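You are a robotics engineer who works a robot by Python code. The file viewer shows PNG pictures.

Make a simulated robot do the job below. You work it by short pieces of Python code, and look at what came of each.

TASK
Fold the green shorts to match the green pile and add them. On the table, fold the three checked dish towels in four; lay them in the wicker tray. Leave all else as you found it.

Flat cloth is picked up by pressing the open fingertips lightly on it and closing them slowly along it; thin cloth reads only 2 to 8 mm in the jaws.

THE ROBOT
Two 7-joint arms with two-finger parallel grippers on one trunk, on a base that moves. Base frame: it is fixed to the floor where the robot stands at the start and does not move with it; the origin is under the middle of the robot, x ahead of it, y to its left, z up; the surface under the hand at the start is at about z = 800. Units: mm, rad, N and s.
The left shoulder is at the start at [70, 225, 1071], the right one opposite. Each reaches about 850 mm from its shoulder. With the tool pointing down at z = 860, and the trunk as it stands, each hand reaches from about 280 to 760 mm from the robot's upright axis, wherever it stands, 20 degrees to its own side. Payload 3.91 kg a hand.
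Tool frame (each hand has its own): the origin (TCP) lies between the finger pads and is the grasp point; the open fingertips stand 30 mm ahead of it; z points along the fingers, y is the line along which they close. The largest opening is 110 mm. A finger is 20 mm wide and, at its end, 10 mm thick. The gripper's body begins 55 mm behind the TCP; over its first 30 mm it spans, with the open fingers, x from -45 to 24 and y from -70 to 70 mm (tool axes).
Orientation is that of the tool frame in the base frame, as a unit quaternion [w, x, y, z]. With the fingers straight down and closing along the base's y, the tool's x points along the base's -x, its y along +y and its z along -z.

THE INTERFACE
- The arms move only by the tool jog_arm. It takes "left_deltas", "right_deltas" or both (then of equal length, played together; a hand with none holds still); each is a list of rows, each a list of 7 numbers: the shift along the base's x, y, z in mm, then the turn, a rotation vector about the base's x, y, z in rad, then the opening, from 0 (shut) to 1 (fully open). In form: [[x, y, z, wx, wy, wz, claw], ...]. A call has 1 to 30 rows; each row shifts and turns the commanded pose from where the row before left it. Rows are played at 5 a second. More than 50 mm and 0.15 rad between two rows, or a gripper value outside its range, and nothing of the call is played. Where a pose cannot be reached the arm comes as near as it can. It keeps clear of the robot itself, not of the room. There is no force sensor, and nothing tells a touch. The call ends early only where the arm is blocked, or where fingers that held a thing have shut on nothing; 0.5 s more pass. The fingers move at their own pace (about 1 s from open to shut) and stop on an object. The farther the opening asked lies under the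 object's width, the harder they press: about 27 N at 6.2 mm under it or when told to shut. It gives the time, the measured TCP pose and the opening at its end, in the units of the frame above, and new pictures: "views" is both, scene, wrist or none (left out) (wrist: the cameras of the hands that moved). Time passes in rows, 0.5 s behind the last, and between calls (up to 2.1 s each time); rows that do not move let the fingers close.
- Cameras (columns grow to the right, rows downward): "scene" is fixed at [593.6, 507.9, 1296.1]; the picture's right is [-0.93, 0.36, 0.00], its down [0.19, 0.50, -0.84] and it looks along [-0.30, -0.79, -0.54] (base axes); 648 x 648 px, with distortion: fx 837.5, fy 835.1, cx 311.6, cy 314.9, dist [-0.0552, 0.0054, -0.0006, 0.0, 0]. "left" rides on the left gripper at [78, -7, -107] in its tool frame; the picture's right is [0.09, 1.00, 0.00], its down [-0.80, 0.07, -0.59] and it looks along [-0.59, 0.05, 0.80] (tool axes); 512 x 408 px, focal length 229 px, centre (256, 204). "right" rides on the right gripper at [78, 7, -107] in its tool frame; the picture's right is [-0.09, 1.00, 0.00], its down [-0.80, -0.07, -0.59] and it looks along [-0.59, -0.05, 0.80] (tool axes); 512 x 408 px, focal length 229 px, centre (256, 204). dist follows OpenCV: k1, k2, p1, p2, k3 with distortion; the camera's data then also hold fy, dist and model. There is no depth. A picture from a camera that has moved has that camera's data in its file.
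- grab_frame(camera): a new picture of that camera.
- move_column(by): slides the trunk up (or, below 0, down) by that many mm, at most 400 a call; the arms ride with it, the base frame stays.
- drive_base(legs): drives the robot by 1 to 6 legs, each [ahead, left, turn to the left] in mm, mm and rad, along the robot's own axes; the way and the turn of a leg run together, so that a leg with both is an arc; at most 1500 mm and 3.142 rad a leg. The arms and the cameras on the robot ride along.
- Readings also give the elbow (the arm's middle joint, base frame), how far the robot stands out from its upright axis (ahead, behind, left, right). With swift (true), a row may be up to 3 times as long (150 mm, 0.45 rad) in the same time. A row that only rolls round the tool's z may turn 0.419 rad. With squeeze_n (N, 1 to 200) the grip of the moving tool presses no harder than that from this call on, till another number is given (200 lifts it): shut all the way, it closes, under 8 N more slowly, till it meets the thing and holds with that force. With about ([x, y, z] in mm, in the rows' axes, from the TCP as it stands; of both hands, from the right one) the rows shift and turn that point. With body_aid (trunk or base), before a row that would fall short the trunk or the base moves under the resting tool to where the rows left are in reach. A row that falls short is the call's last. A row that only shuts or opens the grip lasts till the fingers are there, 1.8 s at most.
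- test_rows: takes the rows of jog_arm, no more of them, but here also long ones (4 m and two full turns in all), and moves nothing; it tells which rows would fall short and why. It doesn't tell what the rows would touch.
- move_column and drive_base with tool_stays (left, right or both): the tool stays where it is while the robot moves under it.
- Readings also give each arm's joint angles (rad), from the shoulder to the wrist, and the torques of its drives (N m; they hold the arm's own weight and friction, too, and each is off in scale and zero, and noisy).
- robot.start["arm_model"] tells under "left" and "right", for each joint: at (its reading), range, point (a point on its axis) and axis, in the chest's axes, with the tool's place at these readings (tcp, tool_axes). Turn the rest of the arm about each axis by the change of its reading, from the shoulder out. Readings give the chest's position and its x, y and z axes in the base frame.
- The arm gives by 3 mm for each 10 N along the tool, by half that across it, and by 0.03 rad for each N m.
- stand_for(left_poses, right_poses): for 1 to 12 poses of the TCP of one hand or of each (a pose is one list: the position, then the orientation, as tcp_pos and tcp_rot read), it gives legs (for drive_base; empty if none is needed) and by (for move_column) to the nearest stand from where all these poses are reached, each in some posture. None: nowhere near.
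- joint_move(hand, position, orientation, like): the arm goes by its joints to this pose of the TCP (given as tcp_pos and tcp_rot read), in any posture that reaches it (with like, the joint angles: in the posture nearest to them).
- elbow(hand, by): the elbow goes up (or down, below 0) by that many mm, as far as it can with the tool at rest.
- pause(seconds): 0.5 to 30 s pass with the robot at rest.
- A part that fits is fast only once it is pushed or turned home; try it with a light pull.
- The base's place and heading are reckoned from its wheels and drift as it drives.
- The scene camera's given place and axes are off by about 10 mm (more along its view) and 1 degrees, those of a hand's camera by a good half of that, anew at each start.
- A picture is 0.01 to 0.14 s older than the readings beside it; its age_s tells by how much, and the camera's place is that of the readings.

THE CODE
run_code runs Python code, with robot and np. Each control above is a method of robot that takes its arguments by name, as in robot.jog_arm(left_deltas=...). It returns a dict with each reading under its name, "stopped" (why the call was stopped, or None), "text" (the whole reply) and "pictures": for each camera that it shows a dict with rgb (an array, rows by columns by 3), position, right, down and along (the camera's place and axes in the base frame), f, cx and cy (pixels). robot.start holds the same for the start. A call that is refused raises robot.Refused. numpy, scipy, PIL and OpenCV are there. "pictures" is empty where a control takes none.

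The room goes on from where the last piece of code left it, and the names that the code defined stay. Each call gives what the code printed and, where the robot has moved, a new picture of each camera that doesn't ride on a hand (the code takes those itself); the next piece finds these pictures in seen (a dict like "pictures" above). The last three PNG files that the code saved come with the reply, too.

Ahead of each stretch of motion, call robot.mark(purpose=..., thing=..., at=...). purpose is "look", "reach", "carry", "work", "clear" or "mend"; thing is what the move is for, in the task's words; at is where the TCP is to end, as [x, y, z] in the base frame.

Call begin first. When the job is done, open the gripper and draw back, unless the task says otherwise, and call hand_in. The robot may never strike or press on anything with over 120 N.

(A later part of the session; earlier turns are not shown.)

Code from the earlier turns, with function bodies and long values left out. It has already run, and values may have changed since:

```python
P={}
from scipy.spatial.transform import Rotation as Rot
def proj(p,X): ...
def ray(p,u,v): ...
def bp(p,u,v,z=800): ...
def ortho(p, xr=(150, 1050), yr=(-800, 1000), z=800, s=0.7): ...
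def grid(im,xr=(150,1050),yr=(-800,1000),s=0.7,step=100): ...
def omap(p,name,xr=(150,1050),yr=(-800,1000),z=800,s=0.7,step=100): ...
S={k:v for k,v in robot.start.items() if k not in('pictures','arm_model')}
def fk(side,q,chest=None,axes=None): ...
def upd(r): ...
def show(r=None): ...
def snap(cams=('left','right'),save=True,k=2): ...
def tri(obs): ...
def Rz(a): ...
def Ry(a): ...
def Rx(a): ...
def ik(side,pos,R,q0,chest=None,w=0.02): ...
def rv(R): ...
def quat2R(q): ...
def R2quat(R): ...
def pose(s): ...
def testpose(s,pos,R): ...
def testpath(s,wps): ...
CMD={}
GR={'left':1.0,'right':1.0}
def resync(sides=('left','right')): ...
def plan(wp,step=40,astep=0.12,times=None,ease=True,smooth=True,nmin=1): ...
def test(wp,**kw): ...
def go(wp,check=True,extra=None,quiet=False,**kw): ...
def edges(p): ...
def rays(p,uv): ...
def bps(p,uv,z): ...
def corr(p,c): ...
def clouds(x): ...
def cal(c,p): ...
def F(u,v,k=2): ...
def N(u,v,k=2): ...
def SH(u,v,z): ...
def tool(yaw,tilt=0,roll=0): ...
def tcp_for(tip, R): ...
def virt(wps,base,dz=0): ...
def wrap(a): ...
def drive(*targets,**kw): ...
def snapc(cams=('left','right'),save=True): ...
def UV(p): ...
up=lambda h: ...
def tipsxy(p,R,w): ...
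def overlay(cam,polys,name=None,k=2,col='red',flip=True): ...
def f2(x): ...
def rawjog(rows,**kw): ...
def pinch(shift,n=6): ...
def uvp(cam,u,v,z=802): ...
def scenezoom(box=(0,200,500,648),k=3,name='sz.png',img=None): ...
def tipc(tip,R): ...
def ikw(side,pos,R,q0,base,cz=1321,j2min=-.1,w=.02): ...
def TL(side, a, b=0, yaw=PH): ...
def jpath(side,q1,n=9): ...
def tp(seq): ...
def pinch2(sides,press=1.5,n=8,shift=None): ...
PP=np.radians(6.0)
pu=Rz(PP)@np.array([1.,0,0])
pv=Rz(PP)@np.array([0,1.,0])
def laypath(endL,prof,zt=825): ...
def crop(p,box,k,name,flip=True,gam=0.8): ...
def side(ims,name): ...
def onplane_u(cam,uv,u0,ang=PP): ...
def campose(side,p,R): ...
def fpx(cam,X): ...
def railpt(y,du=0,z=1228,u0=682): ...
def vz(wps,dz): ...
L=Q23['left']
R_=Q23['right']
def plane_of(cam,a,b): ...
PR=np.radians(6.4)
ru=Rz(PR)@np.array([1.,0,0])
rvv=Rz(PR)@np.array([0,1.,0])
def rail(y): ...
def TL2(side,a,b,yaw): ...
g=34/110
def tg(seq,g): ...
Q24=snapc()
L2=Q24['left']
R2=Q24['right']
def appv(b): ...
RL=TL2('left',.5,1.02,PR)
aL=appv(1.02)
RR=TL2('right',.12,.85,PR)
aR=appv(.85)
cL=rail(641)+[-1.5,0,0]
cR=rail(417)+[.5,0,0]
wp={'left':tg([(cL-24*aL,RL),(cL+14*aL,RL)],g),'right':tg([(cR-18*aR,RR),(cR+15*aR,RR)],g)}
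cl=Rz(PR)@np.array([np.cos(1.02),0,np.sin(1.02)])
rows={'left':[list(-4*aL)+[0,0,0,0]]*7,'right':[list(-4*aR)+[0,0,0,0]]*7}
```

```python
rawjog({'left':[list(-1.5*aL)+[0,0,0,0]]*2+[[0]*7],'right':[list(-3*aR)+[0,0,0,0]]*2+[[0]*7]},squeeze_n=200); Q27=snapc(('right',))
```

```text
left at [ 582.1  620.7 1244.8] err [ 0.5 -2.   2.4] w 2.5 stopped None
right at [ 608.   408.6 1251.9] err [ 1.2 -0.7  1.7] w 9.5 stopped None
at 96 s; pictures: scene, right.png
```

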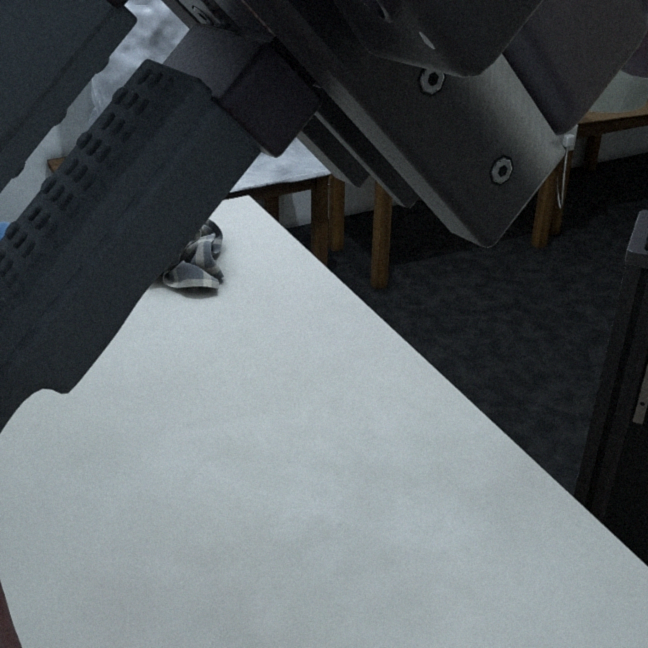

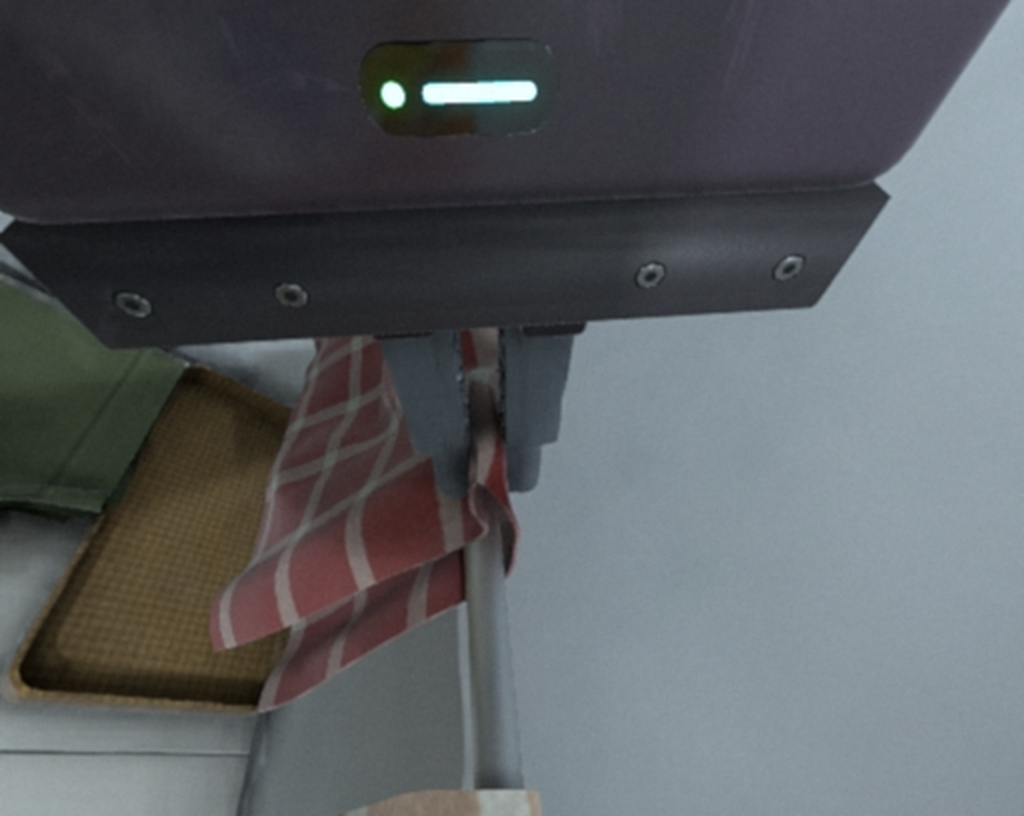

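```python
def tipof(s): p,R=CMD[s]; return p+30*R[:,2]
tl,tr=tipof('left'),tipof('right'); print(tl,tr,np.linalg.norm(tl-tr))
R1l=TL2('left',.4,.85,PR);R2l=TL2('left',.25,.65,PR);R1r=TL2('right',.12,.75,PR);R2r=TL2('right',.05,.6,PR)
tl[2]=tr[2]=1235
d1=-100*ru-10*rvv+up(25); d2=-215*ru-75*rvv+up(-25)
wp={'left':tg([(tl+d1,R1l),(tl+d2,R2l)],0),'right':tg([(tr+d1,R1r),(tr+d2,R2r)],0)}
print(test(wp,step=22))
q=S['left_joint angles']
for p,R,_ in wp['left']:
    q,e,er,pts=ikw('left',p,R,q,S['robot x, y, heading']); print(pts[3:].round(0),'cam',(p+R@[78,-7,-107]).round(0))
```

```text
[ 602.34   639.502 1228.601] [ 628.635  415.409 1230.54 ] 225.63894584470967
12 rows: every row is in reach
[[  29.  481. 1408.]
 [ 312.  500. 1446.]
 [ 362.  516. 1394.]
 [ 398.  542. 1360.]] cam [ 381.  623. 1358.]
[[ -45.  504. 1406.]
 [ 235.  461. 1442.]
 [ 275.  473. 1380.]
 [ 305.  490. 1337.]] cam [ 295.  572. 1327.]
at 96 s; pictures: scene
```

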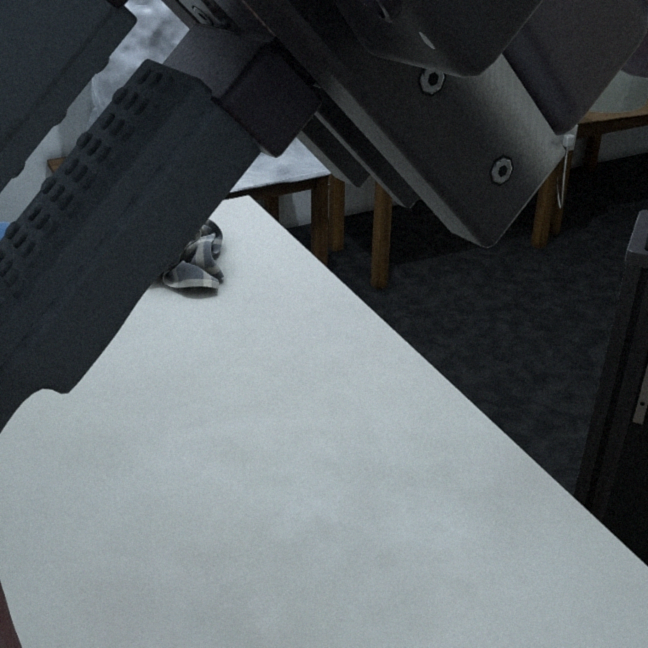

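```python
go(wp,step=22); Q28=snapc()
```

```text
left 12 rows; at [ 381.4  531.1 1233.5] err [ 1.  -0.6  0.4] rot [ 0.002 -0.002 -0.003] w 2.5 q [1.906, 0.675, -1.616, 1.679, -1.19, -0.194, 0.414]
right 12 rows; at [ 407.3  313.2 1237. ] err [ 0.6 -0.3  2.3] rot [-0.001 -0.     0.002] w 9.0 q [2.552, 0.045, -2.122, 1.855, -1.274, 0.346, 2.238]
at 102 s; pictures: scene, left.png, right.png
```

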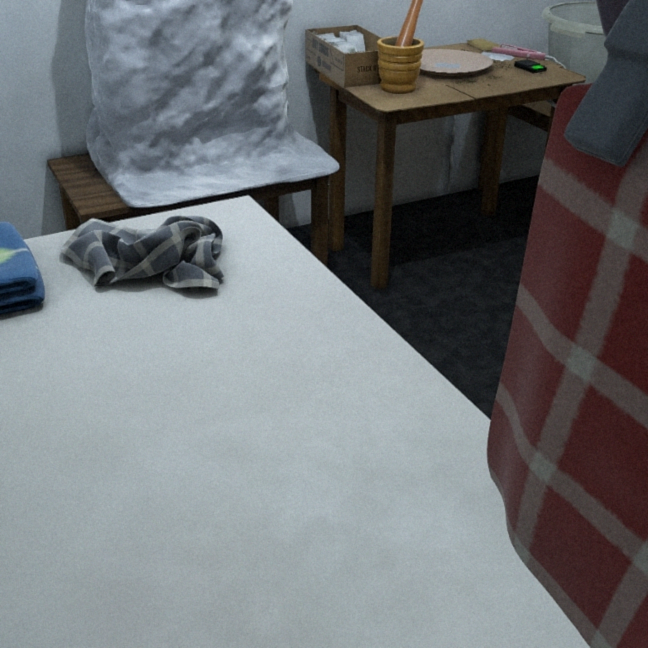

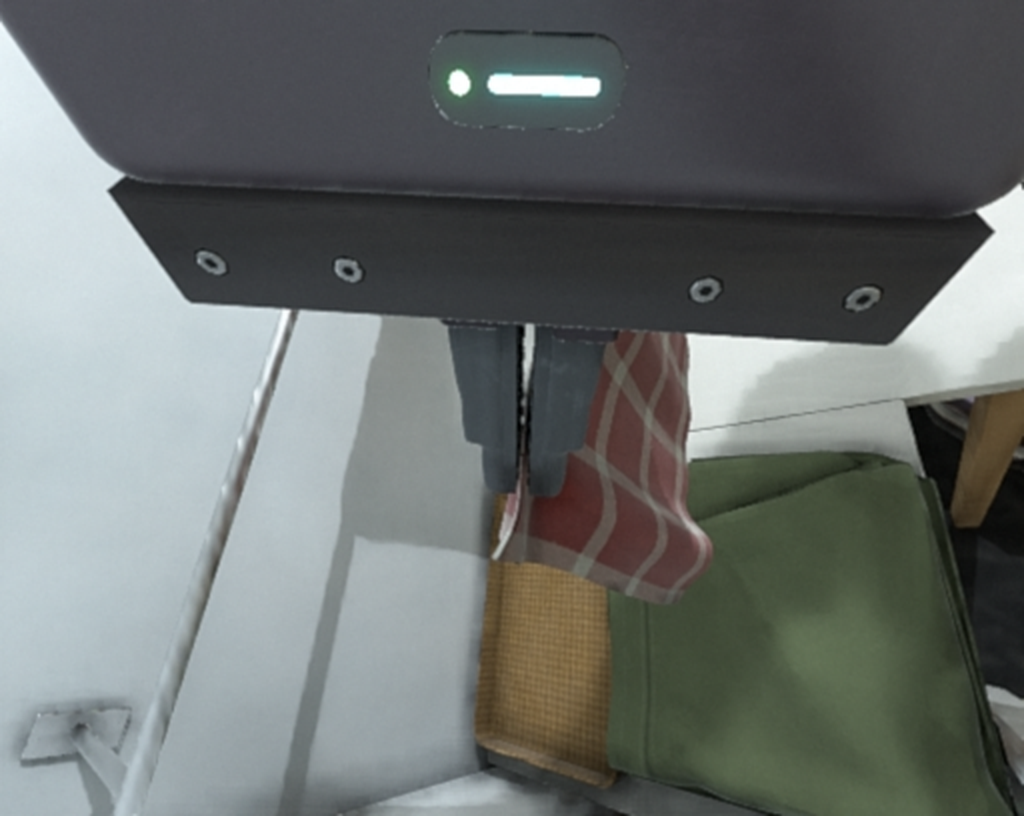

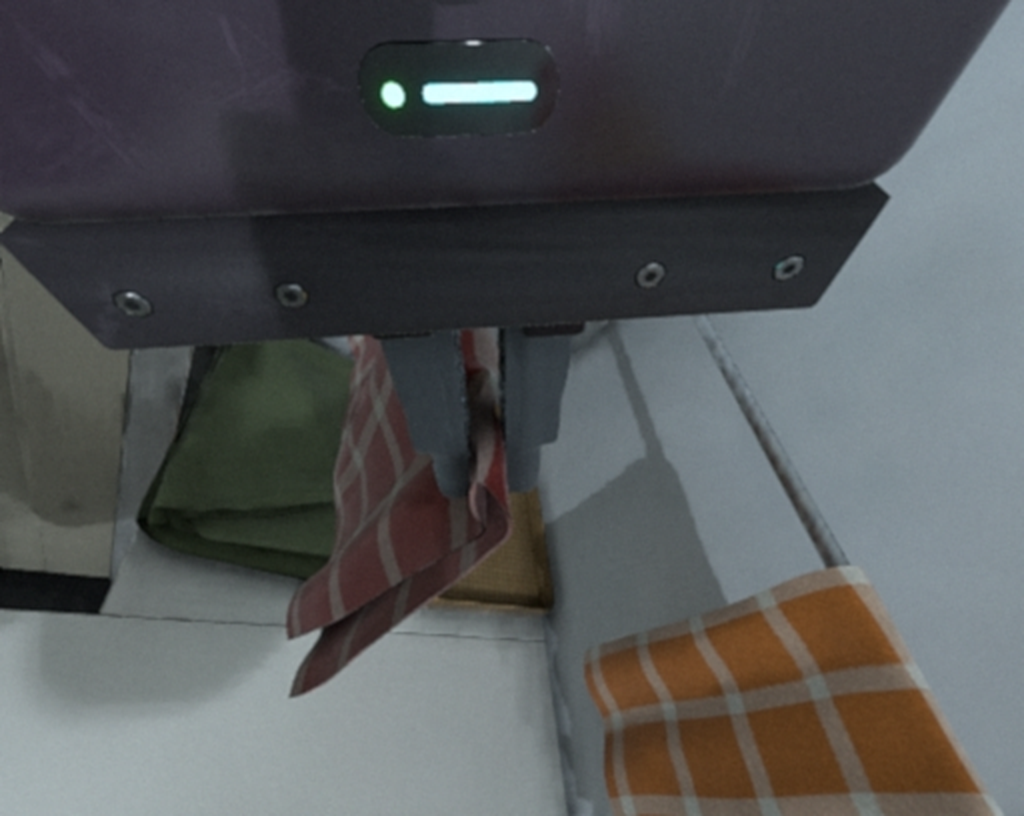

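```python
def lay(endmid,span,dirn,prof,oriL,oriR,zt=800):
    """endmid: midpoint between the tips at the end; dirn: yaw of the direction in which the cloth trails"""
    a=Rz(dirn)@np.array([1.,0,0]); n=Rz(dirn)@np.array([0,1.,0]); L=[];R=[]; D=prof[0][0]
    for d,h in prof:
        m=np.array([endmid[0],endmid[1],zt+h])+d*a
        L.append((m+n*span/2,oriL(d/D))); R.append((m-n*span/2,oriR(d/D)))
    return L,R
prof=[(240,235),(232,205),(205,185),(160,155),(85,88),(25,35),(0,13)]
for Bp in [(18,20,.45),(18,20,.35)]:
    L_,R_=lay((372,175),227,PP,prof,lambda t:TL2('left',0,.45+.1*t,PP),lambda t:TL2('right',0,.45+.1*t,PP))
    l=tg(L_,0);r=tg(R_,0)
    # the second grasp, along the centre line
    Ra=tool(PP);c=np.array([462,184,830.])
    l+=[(l[-1][0]+up(70),l[-1][1],.5),(c-85*pu+up(60),Ra,.5),(c-85*pu,Ra,.5),(c-85*pu+up(130),Ra,0)]
    r+=[(r[-1][0]+up(70),r[-1][1],.5),(c+85*pu+up(60),Ra,.5),(c+85*pu,Ra,.5),(c+85*pu+up(130),Ra,0)]
    print(Bp,test({'left':virt(l,Bp),'right':virt(r,Bp)}))
```

```text
(18, 20, 0.45) 48 rows: every row is in reach
(18, 20, 0.35) 47 rows: left hand would fall short: row 17 (row 17: the arm would meet the other arm; short by 18.0 mm and 0.175 rad; the last pose is in reach with the trunk moved by -50.0 mm; with body_aid the robot looks for a place from which the rows are in reach)
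at 103 s; pictures: scene
```

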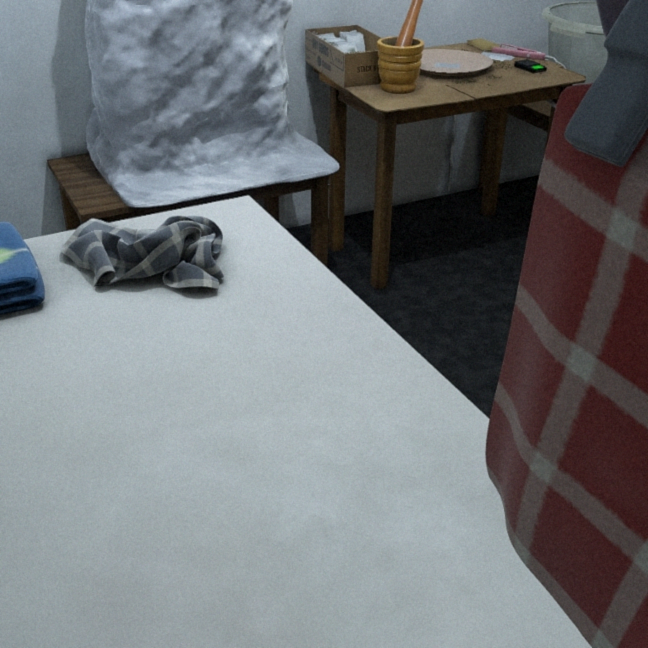

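```python
robot.mark(purpose='carry',thing='the red checked dish towel',at=[360,180,840])
drive((18,20,.45))
L_,R_=lay((358,180),227,PP,prof,lambda t:TL2('left',0,.45+.1*t,PP),lambda t:TL2('right',0,.45+.1*t,PP))
print(test({'left':tg(L_,0),'right':tg(R_,0)}))
go({'left':tg(L_[:1],0),'right':tg(R_[:1],0)},step=25); Q29=snapc()
```

```text
base [20.1   19.9    0.456] stopped None t 104.7 L [531.6, 395.4, 1233.8] R [486.1, 181.6, 1236.9] 2.5 9.0
15 rows: every row is in reach
left 11 rows; at [ 569.4  316.1 1060.8] err [ 0.2 -0.2  0.2] rot [-0.001  0.002  0.002] w 2.5 q [1.597, 0.4, -1.7, 1.466, -1.026, -0.321, 0.656]
right 11 rows; at [ 592.6   88.5 1062.7] err [-0.4 -2.1  2.1] rot [ 0.002 -0.001  0.002] w 9.0 q [2.042, 0.562, -2.241, 1.916, -1.093, -0.314, 1.632]
at 110 s; pictures: scene, left.png, right.png
```

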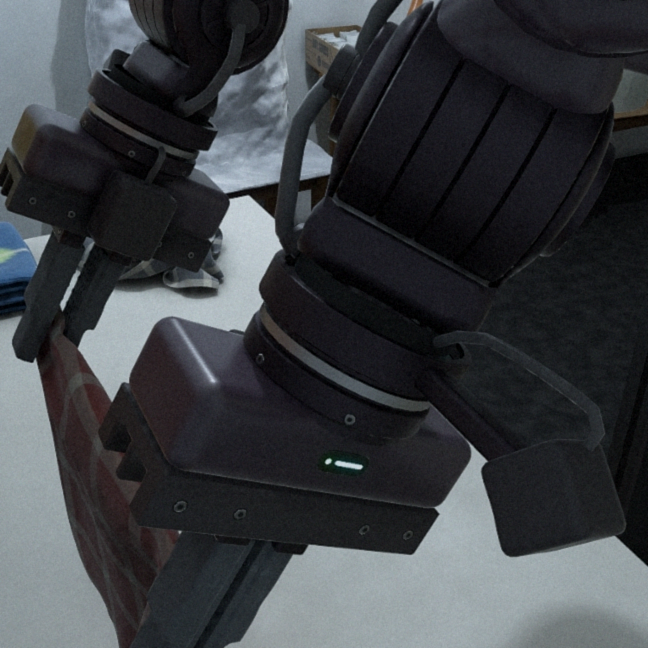

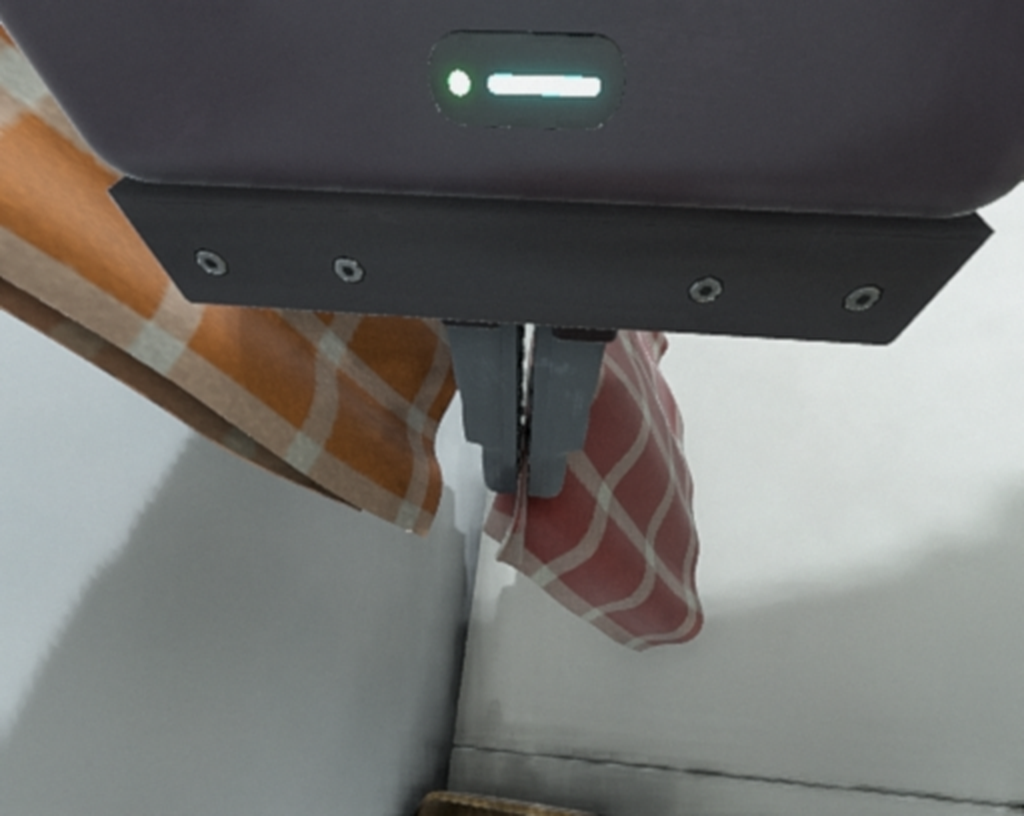

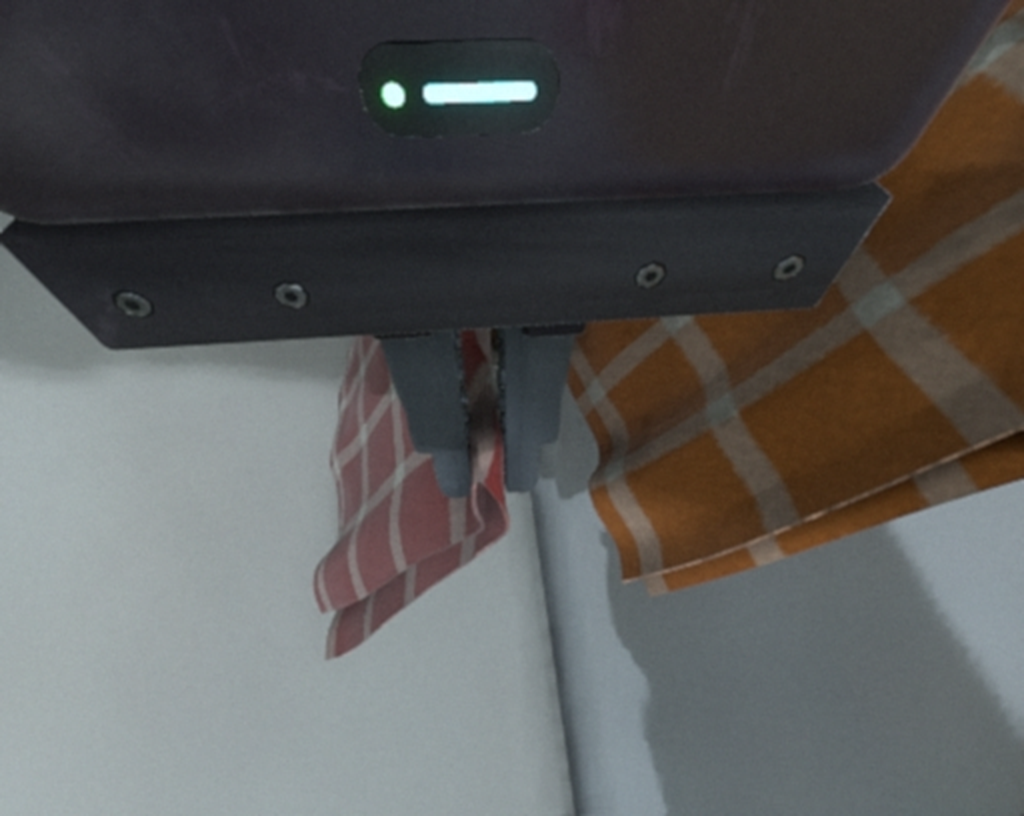

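```python
go({'left':tg(L_[1:],0),'right':tg(R_[1:],0)},step=22); Q30=snapc()
```

```text
left 16 rows; at [332.8 292.1 840.6] err [-0.4  0.6  0.6] rot [-0.003  0.001 -0.002] w 2.5 q [1.243, 0.723, -2.101, 1.934, -0.476, -0.752, 0.501]
right 16 rows; at [356.7  64.4 842.2] err [-0.2 -1.4  2.2] rot [ 0.004  0.    -0.001] w 9.2 q [1.339, 0.222, -2.278, 1.96, -1.211, -0.876, 2.196]
at 114 s; pictures: scene, left.png, right.png
```

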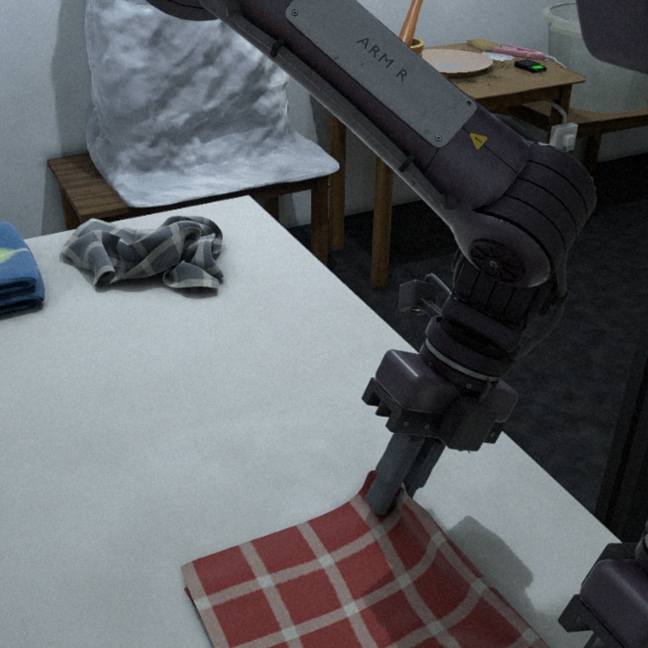

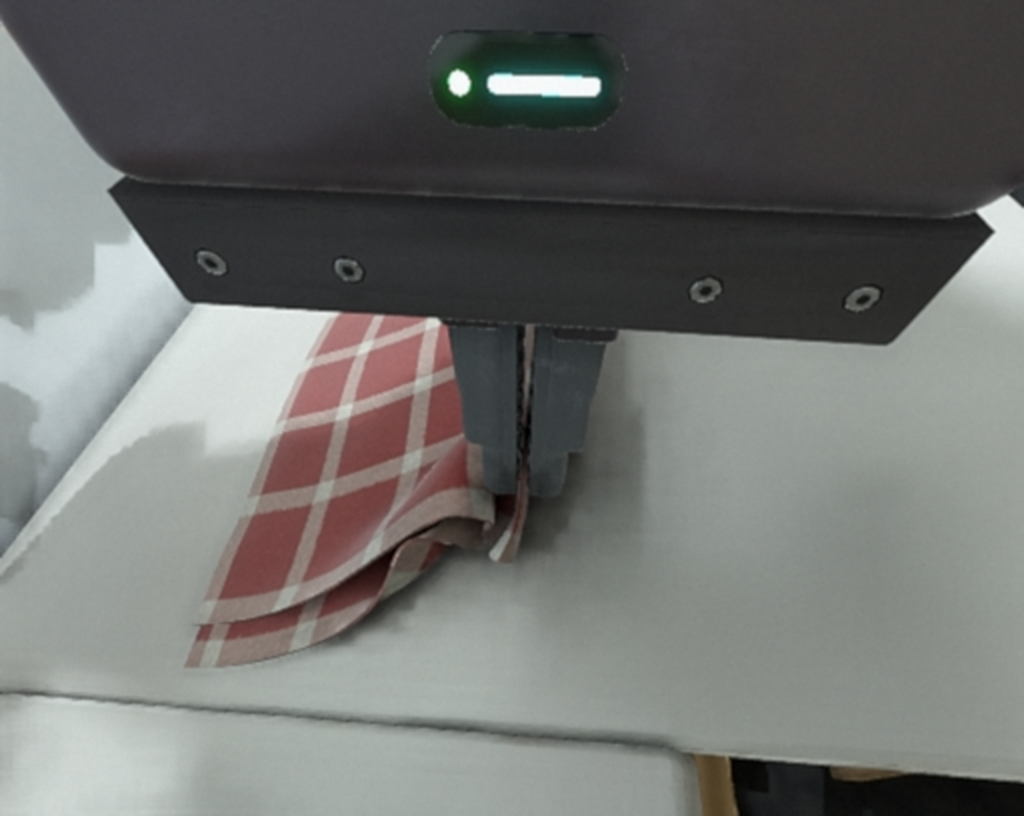

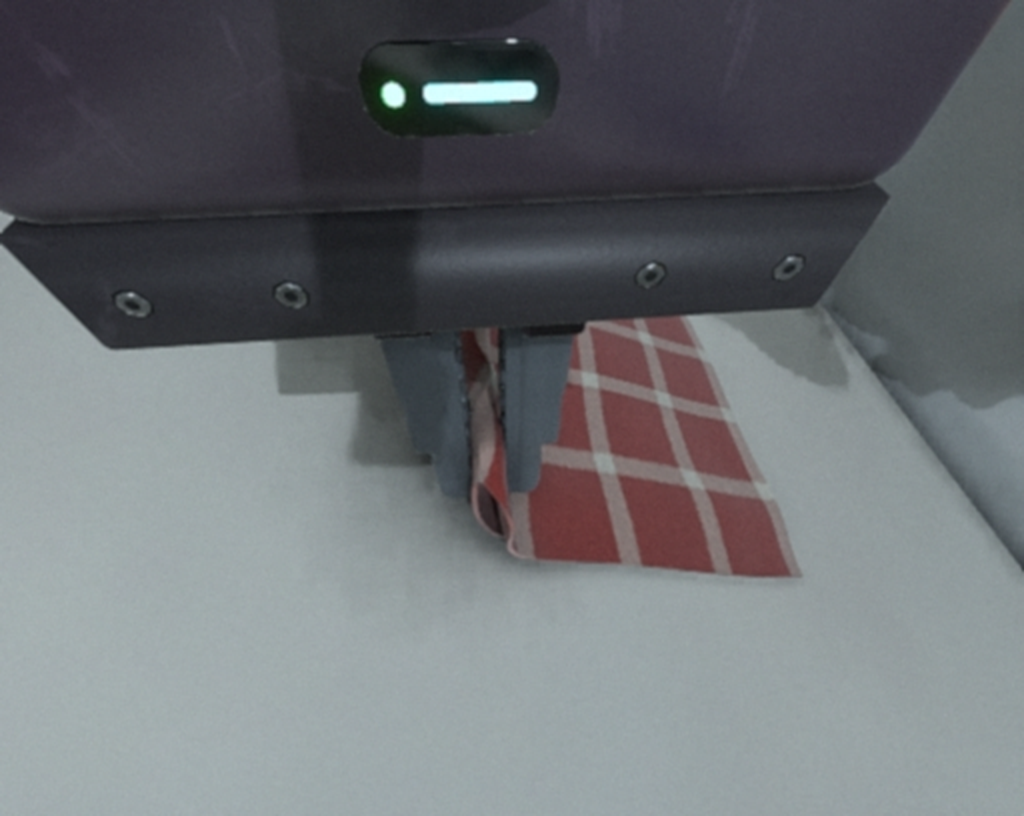

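```python
g=30/110
rawjog({'left':[list(-9*pu+1*pv)+[0,0,0,0]]*3+[[0,0,0,0,0,0,g]],'right':[list(-7*pu)+[0,0,0,0]]*3+[[0,0,0,0,0,0,g]]})
robot.mark(purpose='clear',thing='the red checked dish towel',at=[330,240,950])
pl,Rl=CMD['left'];pr,Rr=CMD['right']
wp={'left':[(pl-25*pu+up(22),Rl,g),([320,270,960],Rz(.75)@TL2('left',0,.1,PP),.5)],'right':[(pr-25*pu+up(22),Rr,g),([440,20,975],Rz(.3)@TL2('right',0,.1,PP),.5)]}
print(test(wp,step=30)); go(wp,step=30); Q31=snapc(('left','right','scene'),save=False)
def maps(Q,xr,yr,z=802,s=1.5,name='z.png'): side([omap(Q[c],None,xr,yr,z=z,s=s,step=50) for c in Q],name)
maps(Q31,(250,650),(0,380),s=1.4)
```

```text
left at [306.4 292.2 839.6] err [ 0.4  0.5 -0.4] w 30.5 stopped None
right at [335.9  62.7 840.3] err [-0.1 -0.9  0.3] w 30.2 stopped None
9 rows: every row is in reach
left 9 rows; at [319.5 270.6 959.2] err [-0.5  0.6 -0.8] rot [0.001 0.001 0.   ] w 53.5 q [1.508, 0.532, -1.845, 2.016, -1.344, -0.278, 1.876]
right 9 rows; at [439.7  19.  975.8] err [-0.3 -1.   0.8] rot [ 0.004 -0.002  0.005] w 56.2 q [1.817, 0.826, -2.164, 2.19, -1.11, -0.197, 1.335]
at 119 s; pictures: scene, z.png
```

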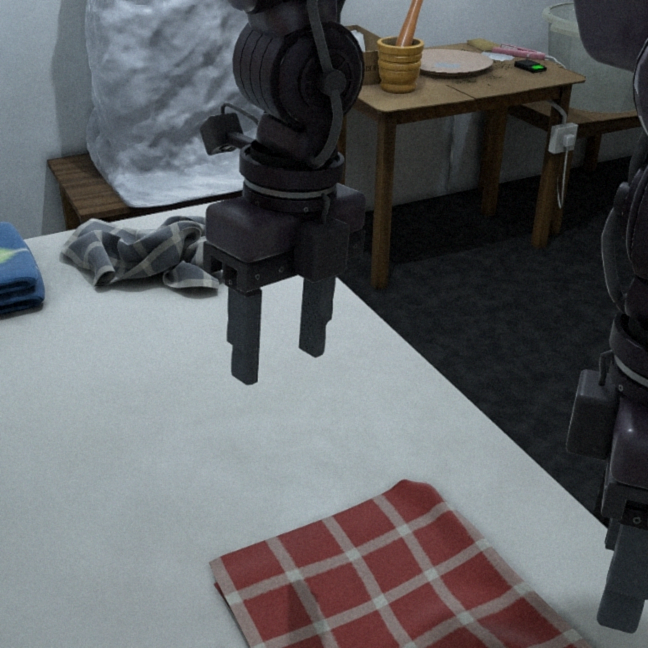

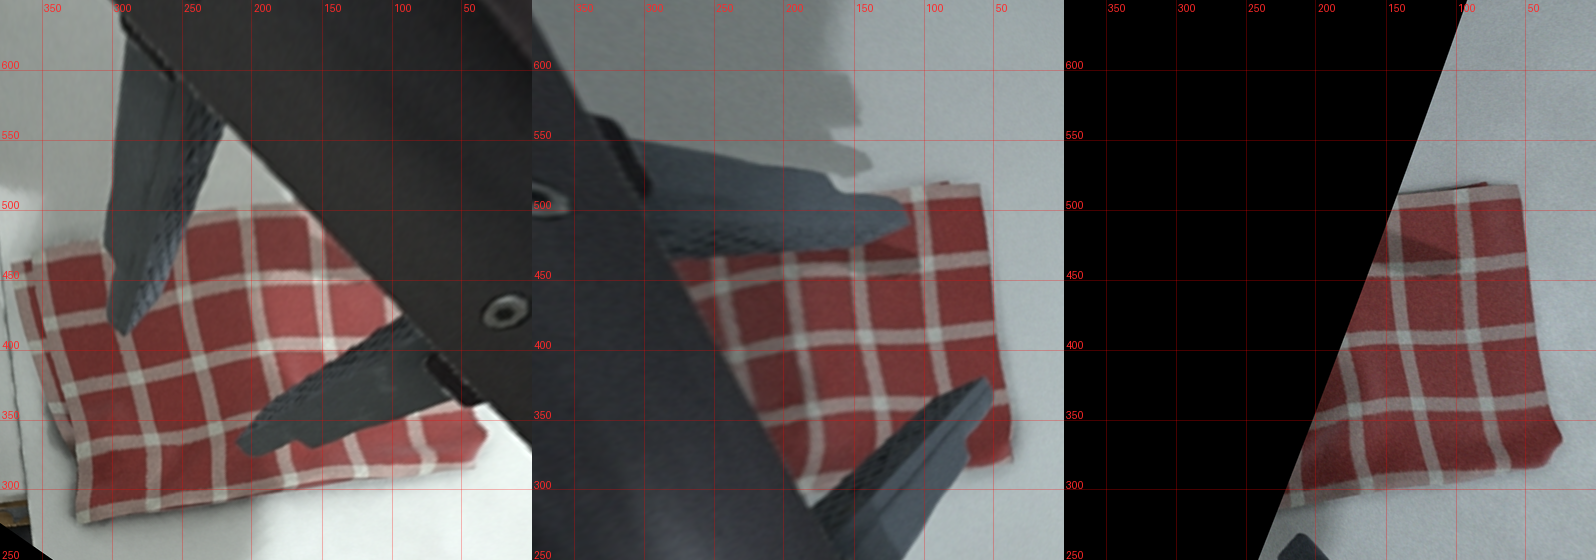

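```python
A1=np.radians(10.7); e1=Rz(A1)@np.array([1.,0,0]); n1=Rz(A1)@np.array([0,1.,0])
Rn=tool(A1,.28); Rf=tool(A1+np.pi,0)
nearp=np.array([299,181,0])+24*e1; farp=np.array([494,218,0])-24*e1
g=50/110
robot.mark(purpose='reach',thing='the red checked dish towel',at=tcp_for(nearp+up(800),Rn).tolist())
wp={'left':[(tcp_for(nearp+up(835),Rn),Rn,g),(tcp_for(nearp+up(800.5),Rn),Rn,g)],'right':[(tcp_for(farp+up(838),Rf),Rf,g),(tcp_for(farp+up(799.5),Rf),Rf,g)]}
def shifted(s,d,R=None,g=0):
    p,R0,_=wp[s][-1]; return (p+d,R0 if R is None else R,g)
ext={s:wp[s]+[shifted(s,up(150)-60*n1),shifted(s,up(8)+95*n1)] for s in wp}
print(test(ext))
go(wp,times=[11,3]); Q32=snapc()
```

```text
33 rows: left hand would fall short: row 12, 13, 14 (row 12: joint 5, 7 at its end (1 is at the shoulder); short by 42.0 mm and 0.0 rad; another posture of the arm reaches the last pose; with body_aid the robot looks for a place from which the rows are in reach)
left 15 rows; at [322.9 186.4 833.4] err [-1.   0.7  1.3] rot [0.003 0.002 0.004] w 50.5 q [1.197, 0.316, -2.011, 1.81, -0.97, -0.733, 2.691]
right 15 rows; at [470.4 213.7 832.7] err [-0.   0.2  3.2] rot [ 0.    -0.002 -0.001] w 50.2 q [1.452, 0.024, -2.246, 1.18, -0.894, 0.124, -0.061]
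at 122 s; pictures: scene, left.png, right.png
```

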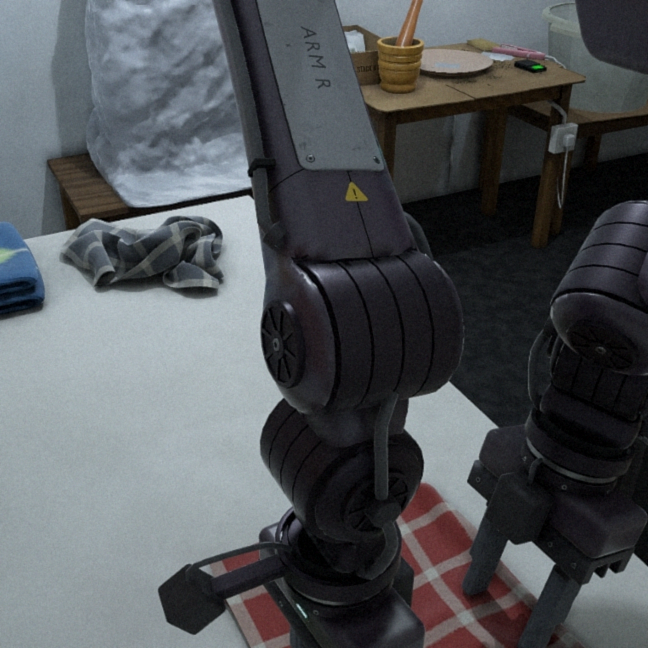

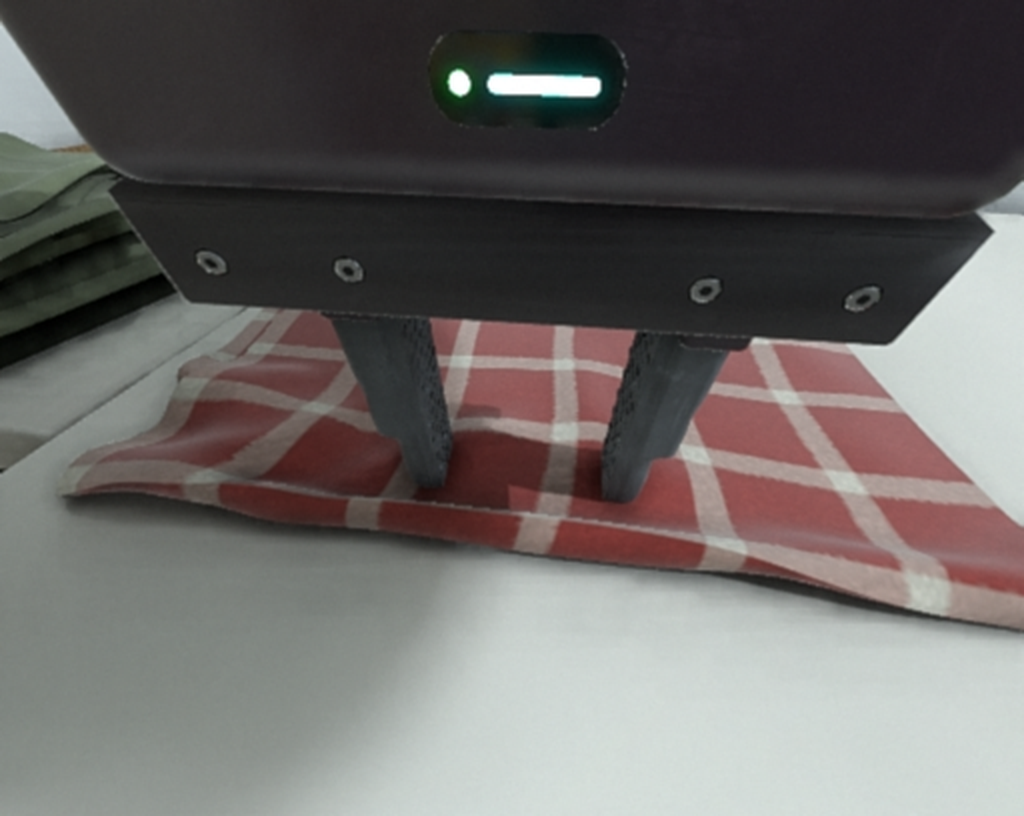

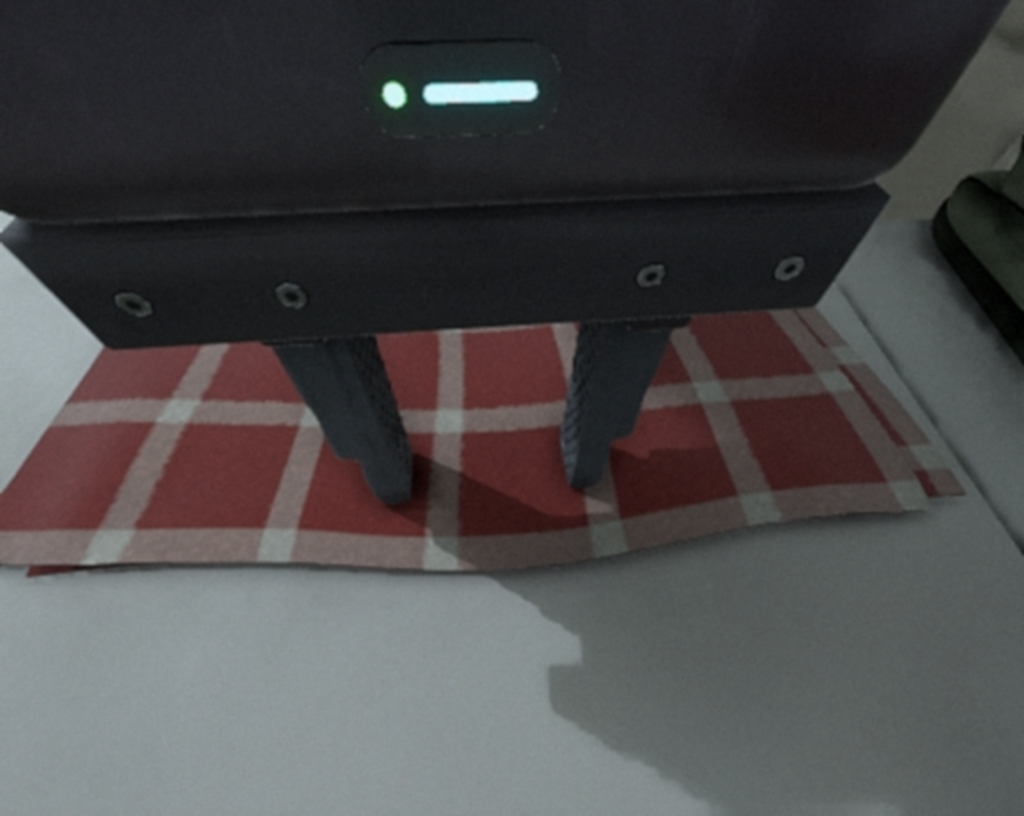

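```python
def rigid(dxy,dz,ang,base=None,g=0):
    base=base or CMD; c=(base['left'][0]+base['right'][0])/2; A=Rz(ang)
    return {s:(c+A@(base[s][0]-c)+np.array([dxy[0],dxy[1],dz]),A@base[s][1],g) for s in('left','right')}
def seq(*ps): return {s:[p[s] for p in ps] for s in ps[0]}
for ang in [-.2,-.35]:
  for sh in [40,65]:
    nn=Rz(A1+ang)@np.array([0,1.,0]); o=25*e1-sh*nn
    w=seq(rigid([0,0],60,0),rigid(o,160,ang),rigid(o+10*nn,130,ang),rigid(o+60*nn,100,ang),rigid(o+165*nn,10,ang),rigid(o+190*nn,30,ang))
    print(ang,sh,test(w)[:200],w['left'][-2][0].round(0),w['right'][-2][0].round(0))
```

```text
-0.2 40 12 rows: right hand would fall short: row 10, 11, 12 (row 10: the arm would meet the robot's body; short by 7.0 mm and 0.0 rad; no clear posture reaches the last pose from here; it does with the base  [349. 330. 842.] [498. 328. 840.]
-0.2 65 13 rows: right hand would fall short: row 12, 13 (row 12: the arm would meet the robot's body; short by 14.0 mm and 0.0 rad; the last pose is in reach with the trunk moved by -100.0 mm; with body_aid  [348. 305. 842.] [498. 303. 840.]
-0.35 40 12 rows: right hand would fall short: row 11, 12 (row 11: the arm would meet the robot's body; short by 30.0 mm and 0.0 rad; the last pose is in reach with the trunk moved by -150.0 mm; with body_aid  [368. 340. 842.] [516. 316. 840.]
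-0.35 65 14 rows: right hand would fall short: row 13, 14 (row 13: the arm would meet the robot's body; short by 9.0 mm and 0.0 rad; another posture of the arm reaches the last pose; with body_aid the robot lo [364. 315. 842.] [512. 291. 840.]
at 122 s; pictures: scene
```

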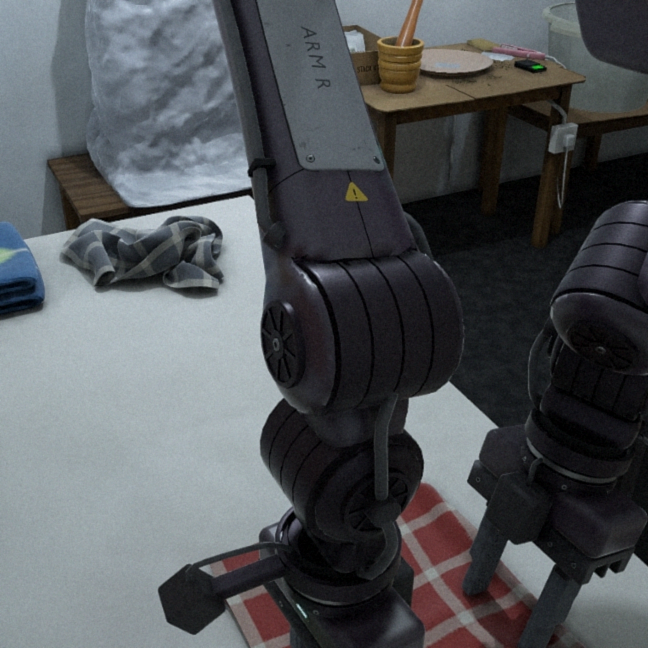

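```python
for ang,sh,fw in [(-.5,85,25),(-.5,100,30),(-.7,90,20),(-.7,110,30),(-.9,90,20)]:
    nn=Rz(A1+ang)@np.array([0,1.,0]); o=fw*e1-sh*nn
    w=seq(rigid([0,0],70,0),rigid(o,160,ang),rigid(o+10*nn,130,ang),rigid(o+60*nn,100,ang),rigid(o+160*nn,10,ang),rigid(o+180*nn,25,ang))
    print(ang,sh,test(w)[:200],w['left'][-2][0].round(0),w['right'][-2][0].round(0))
```

```text
-0.5 85 14 rows: every row is in reach [374. 299. 842.] [516. 253. 840.]
-0.5 100 14 rows: every row is in reach [374. 285. 842.] [516. 239. 840.]
-0.7 90 15 rows: every row is in reach [386. 301. 842.] [516. 228. 840.]
-0.7 110 15 rows: every row is in reach [386. 285. 842.] [516. 212. 840.]
-0.9 90 17 rows: every row is in reach [406. 305. 842.] [519. 208. 840.]
at 122 s; pictures: scene
```

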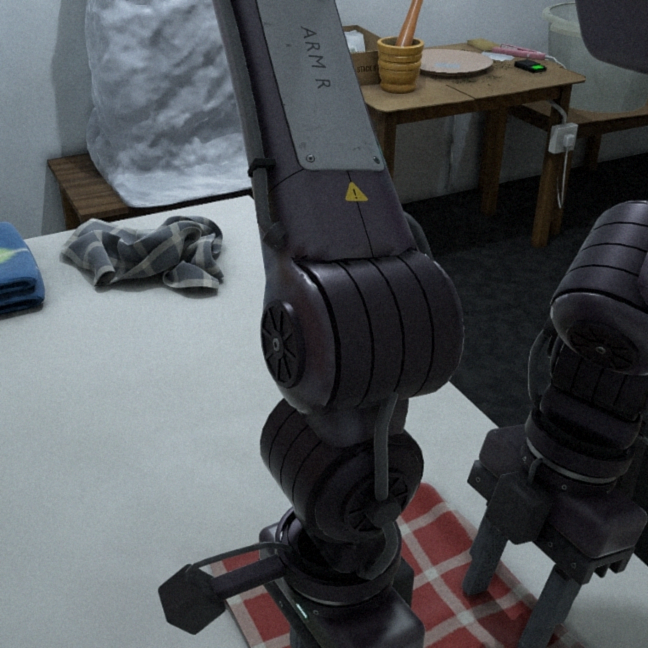

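```python
def pinch3(press,n=6):
    rows={}
    for s,d in press.items():
        gs=[GR[s]]+np.linspace(GR[s],0,n+1)[1:].tolist()+[0]
        rows[s]=[list(-up(d)*(i==0))+[0,0,0,gs[i]] for i in range(n+2)][(0 if any(press.values()) else 1):]
    return rawjog(rows)
pinch3({'left':1.8,'right':0})
BASE=dict(CMD)
ang=-.5; nn=Rz(A1+ang)@np.array([0,1.,0]); o=25*e1-90*nn
robot.mark(purpose='work',thing='the red checked dish towel',at=[374,295,842])
if min(S['left_grip_width'],S['right_grip_width'])>1.5:
    go(seq(rigid([0,0],85,0,BASE),rigid(o,162,ang,BASE)),step=22)
Q33=snapc()
```

```text
left at [323.5 185.9 833.3] err [-0.4  0.2  3. ] w 11.0 stopped None
right at [470.3 213.2 833. ] err [-0.1 -0.3  3.5] w 4.5 stopped None
left 12 rows; at [322.8 141.4 991.8] err [-0.2 -0.2 -0.5] rot [ 0.002  0.001 -0.003] w 10.5 q [1.536, 0.295, -1.806, 2.145, -1.239, -0.407, 2.601]
right 12 rows; at [464.3  94.8 992. ] err [-0.7 -0.9  0.5] rot [0.006 0.001 0.002] w 3.5 q [1.791, 0.569, -2.053, 1.901, -1.166, 0.058, 0.492]
at 130 s; pictures: scene, left.png, right.png
```

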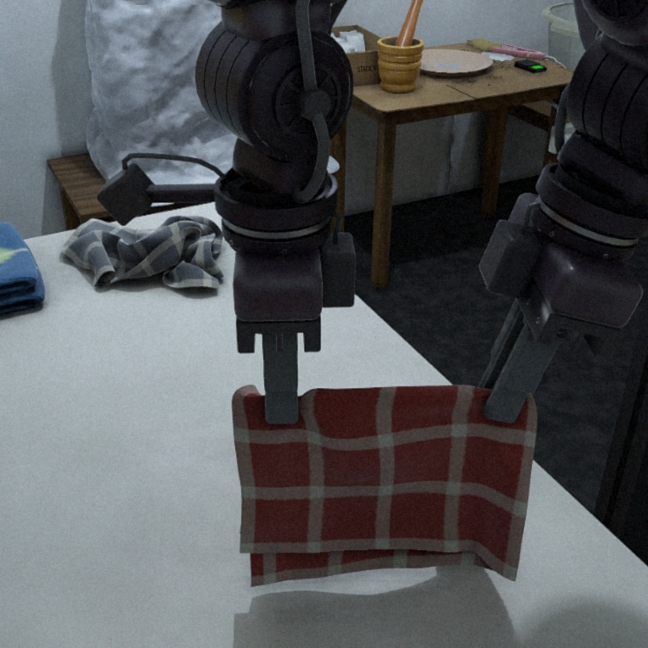

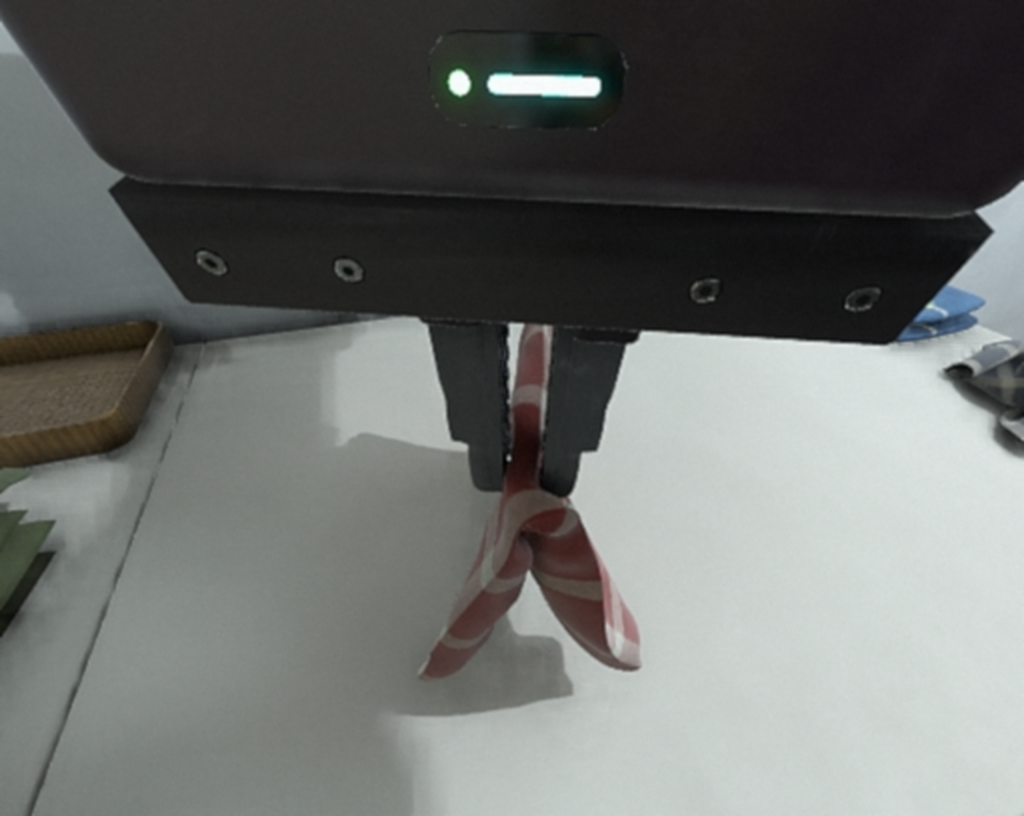

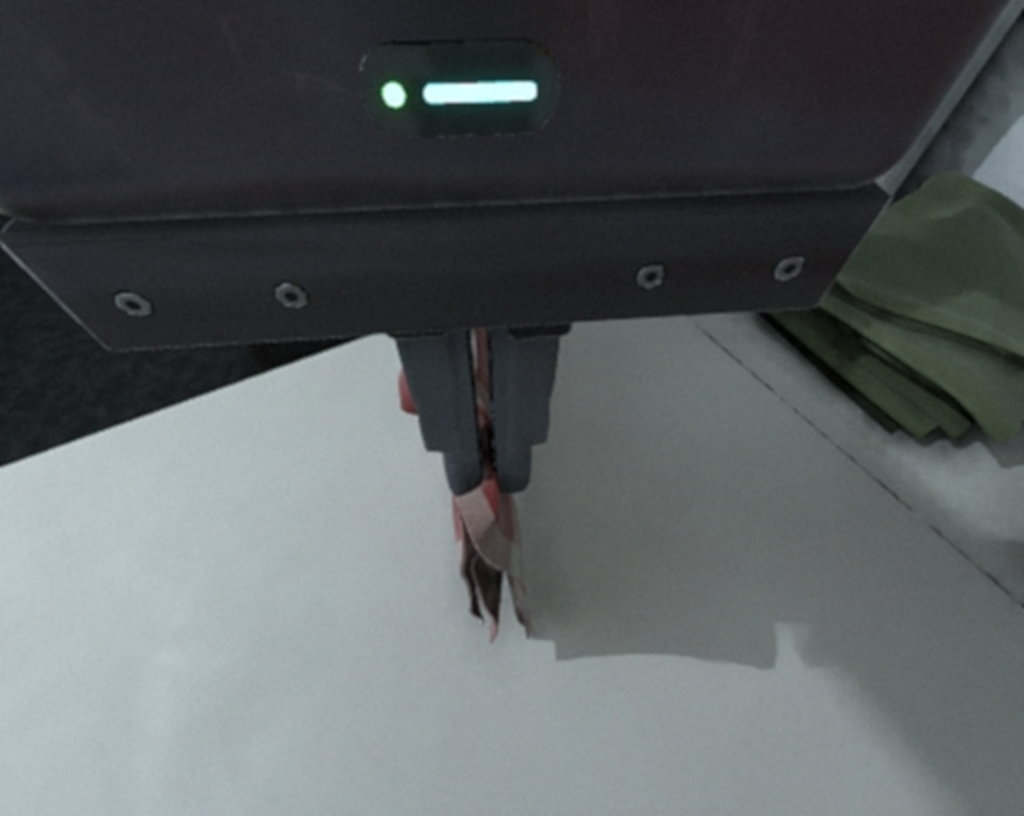

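```python
ee=Rz(A1+ang)@np.array([1.,0,0])
def lean(ps,angs,axis):
    out={}
    for s,(p,R,g) in ps.items():
        tip=p+30*R[:,2]; R2=Rot.from_rotvec(axis*angs[s]).as_matrix()@R; out[s]=(tip-30*R2[:,2],R2,g)
    return out
# a turn about ee by a negative angle points the fingers toward -nn
steps=[(-5,140,-.45,0),(12,118,-.6,0),(70,98,-.6,0),(125,55,-.5,0),(165,13,-.4,0)]
w=seq(*[lean(rigid(o+d*nn,h,ang,BASE),{'left':a,'right':b},ee) for d,h,a,b in steps])
print(test(w,step=20))
go({s:v[:3] for s,v in w.items()},step=20); Q34=snapc()
```

```text
16 rows: every row is in reach
left 10 rows; at [349.3 224.9 922.3] err [-0.3  1.3 -1. ] rot [-0.002  0.001  0.003] w 10.5 q [1.276, 0.761, -1.813, 1.805, -0.757, 0.197, 1.878]
right 10 rows; at [486.5 161.6 927.9] err [-0.  -0.7  0.4] rot [0.004 0.001 0.002] w 3.5 q [1.632, 0.318, -2.089, 1.541, -1.065, 0.07, 0.421]
at 133 s; pictures: scene, left.png, right.png
```

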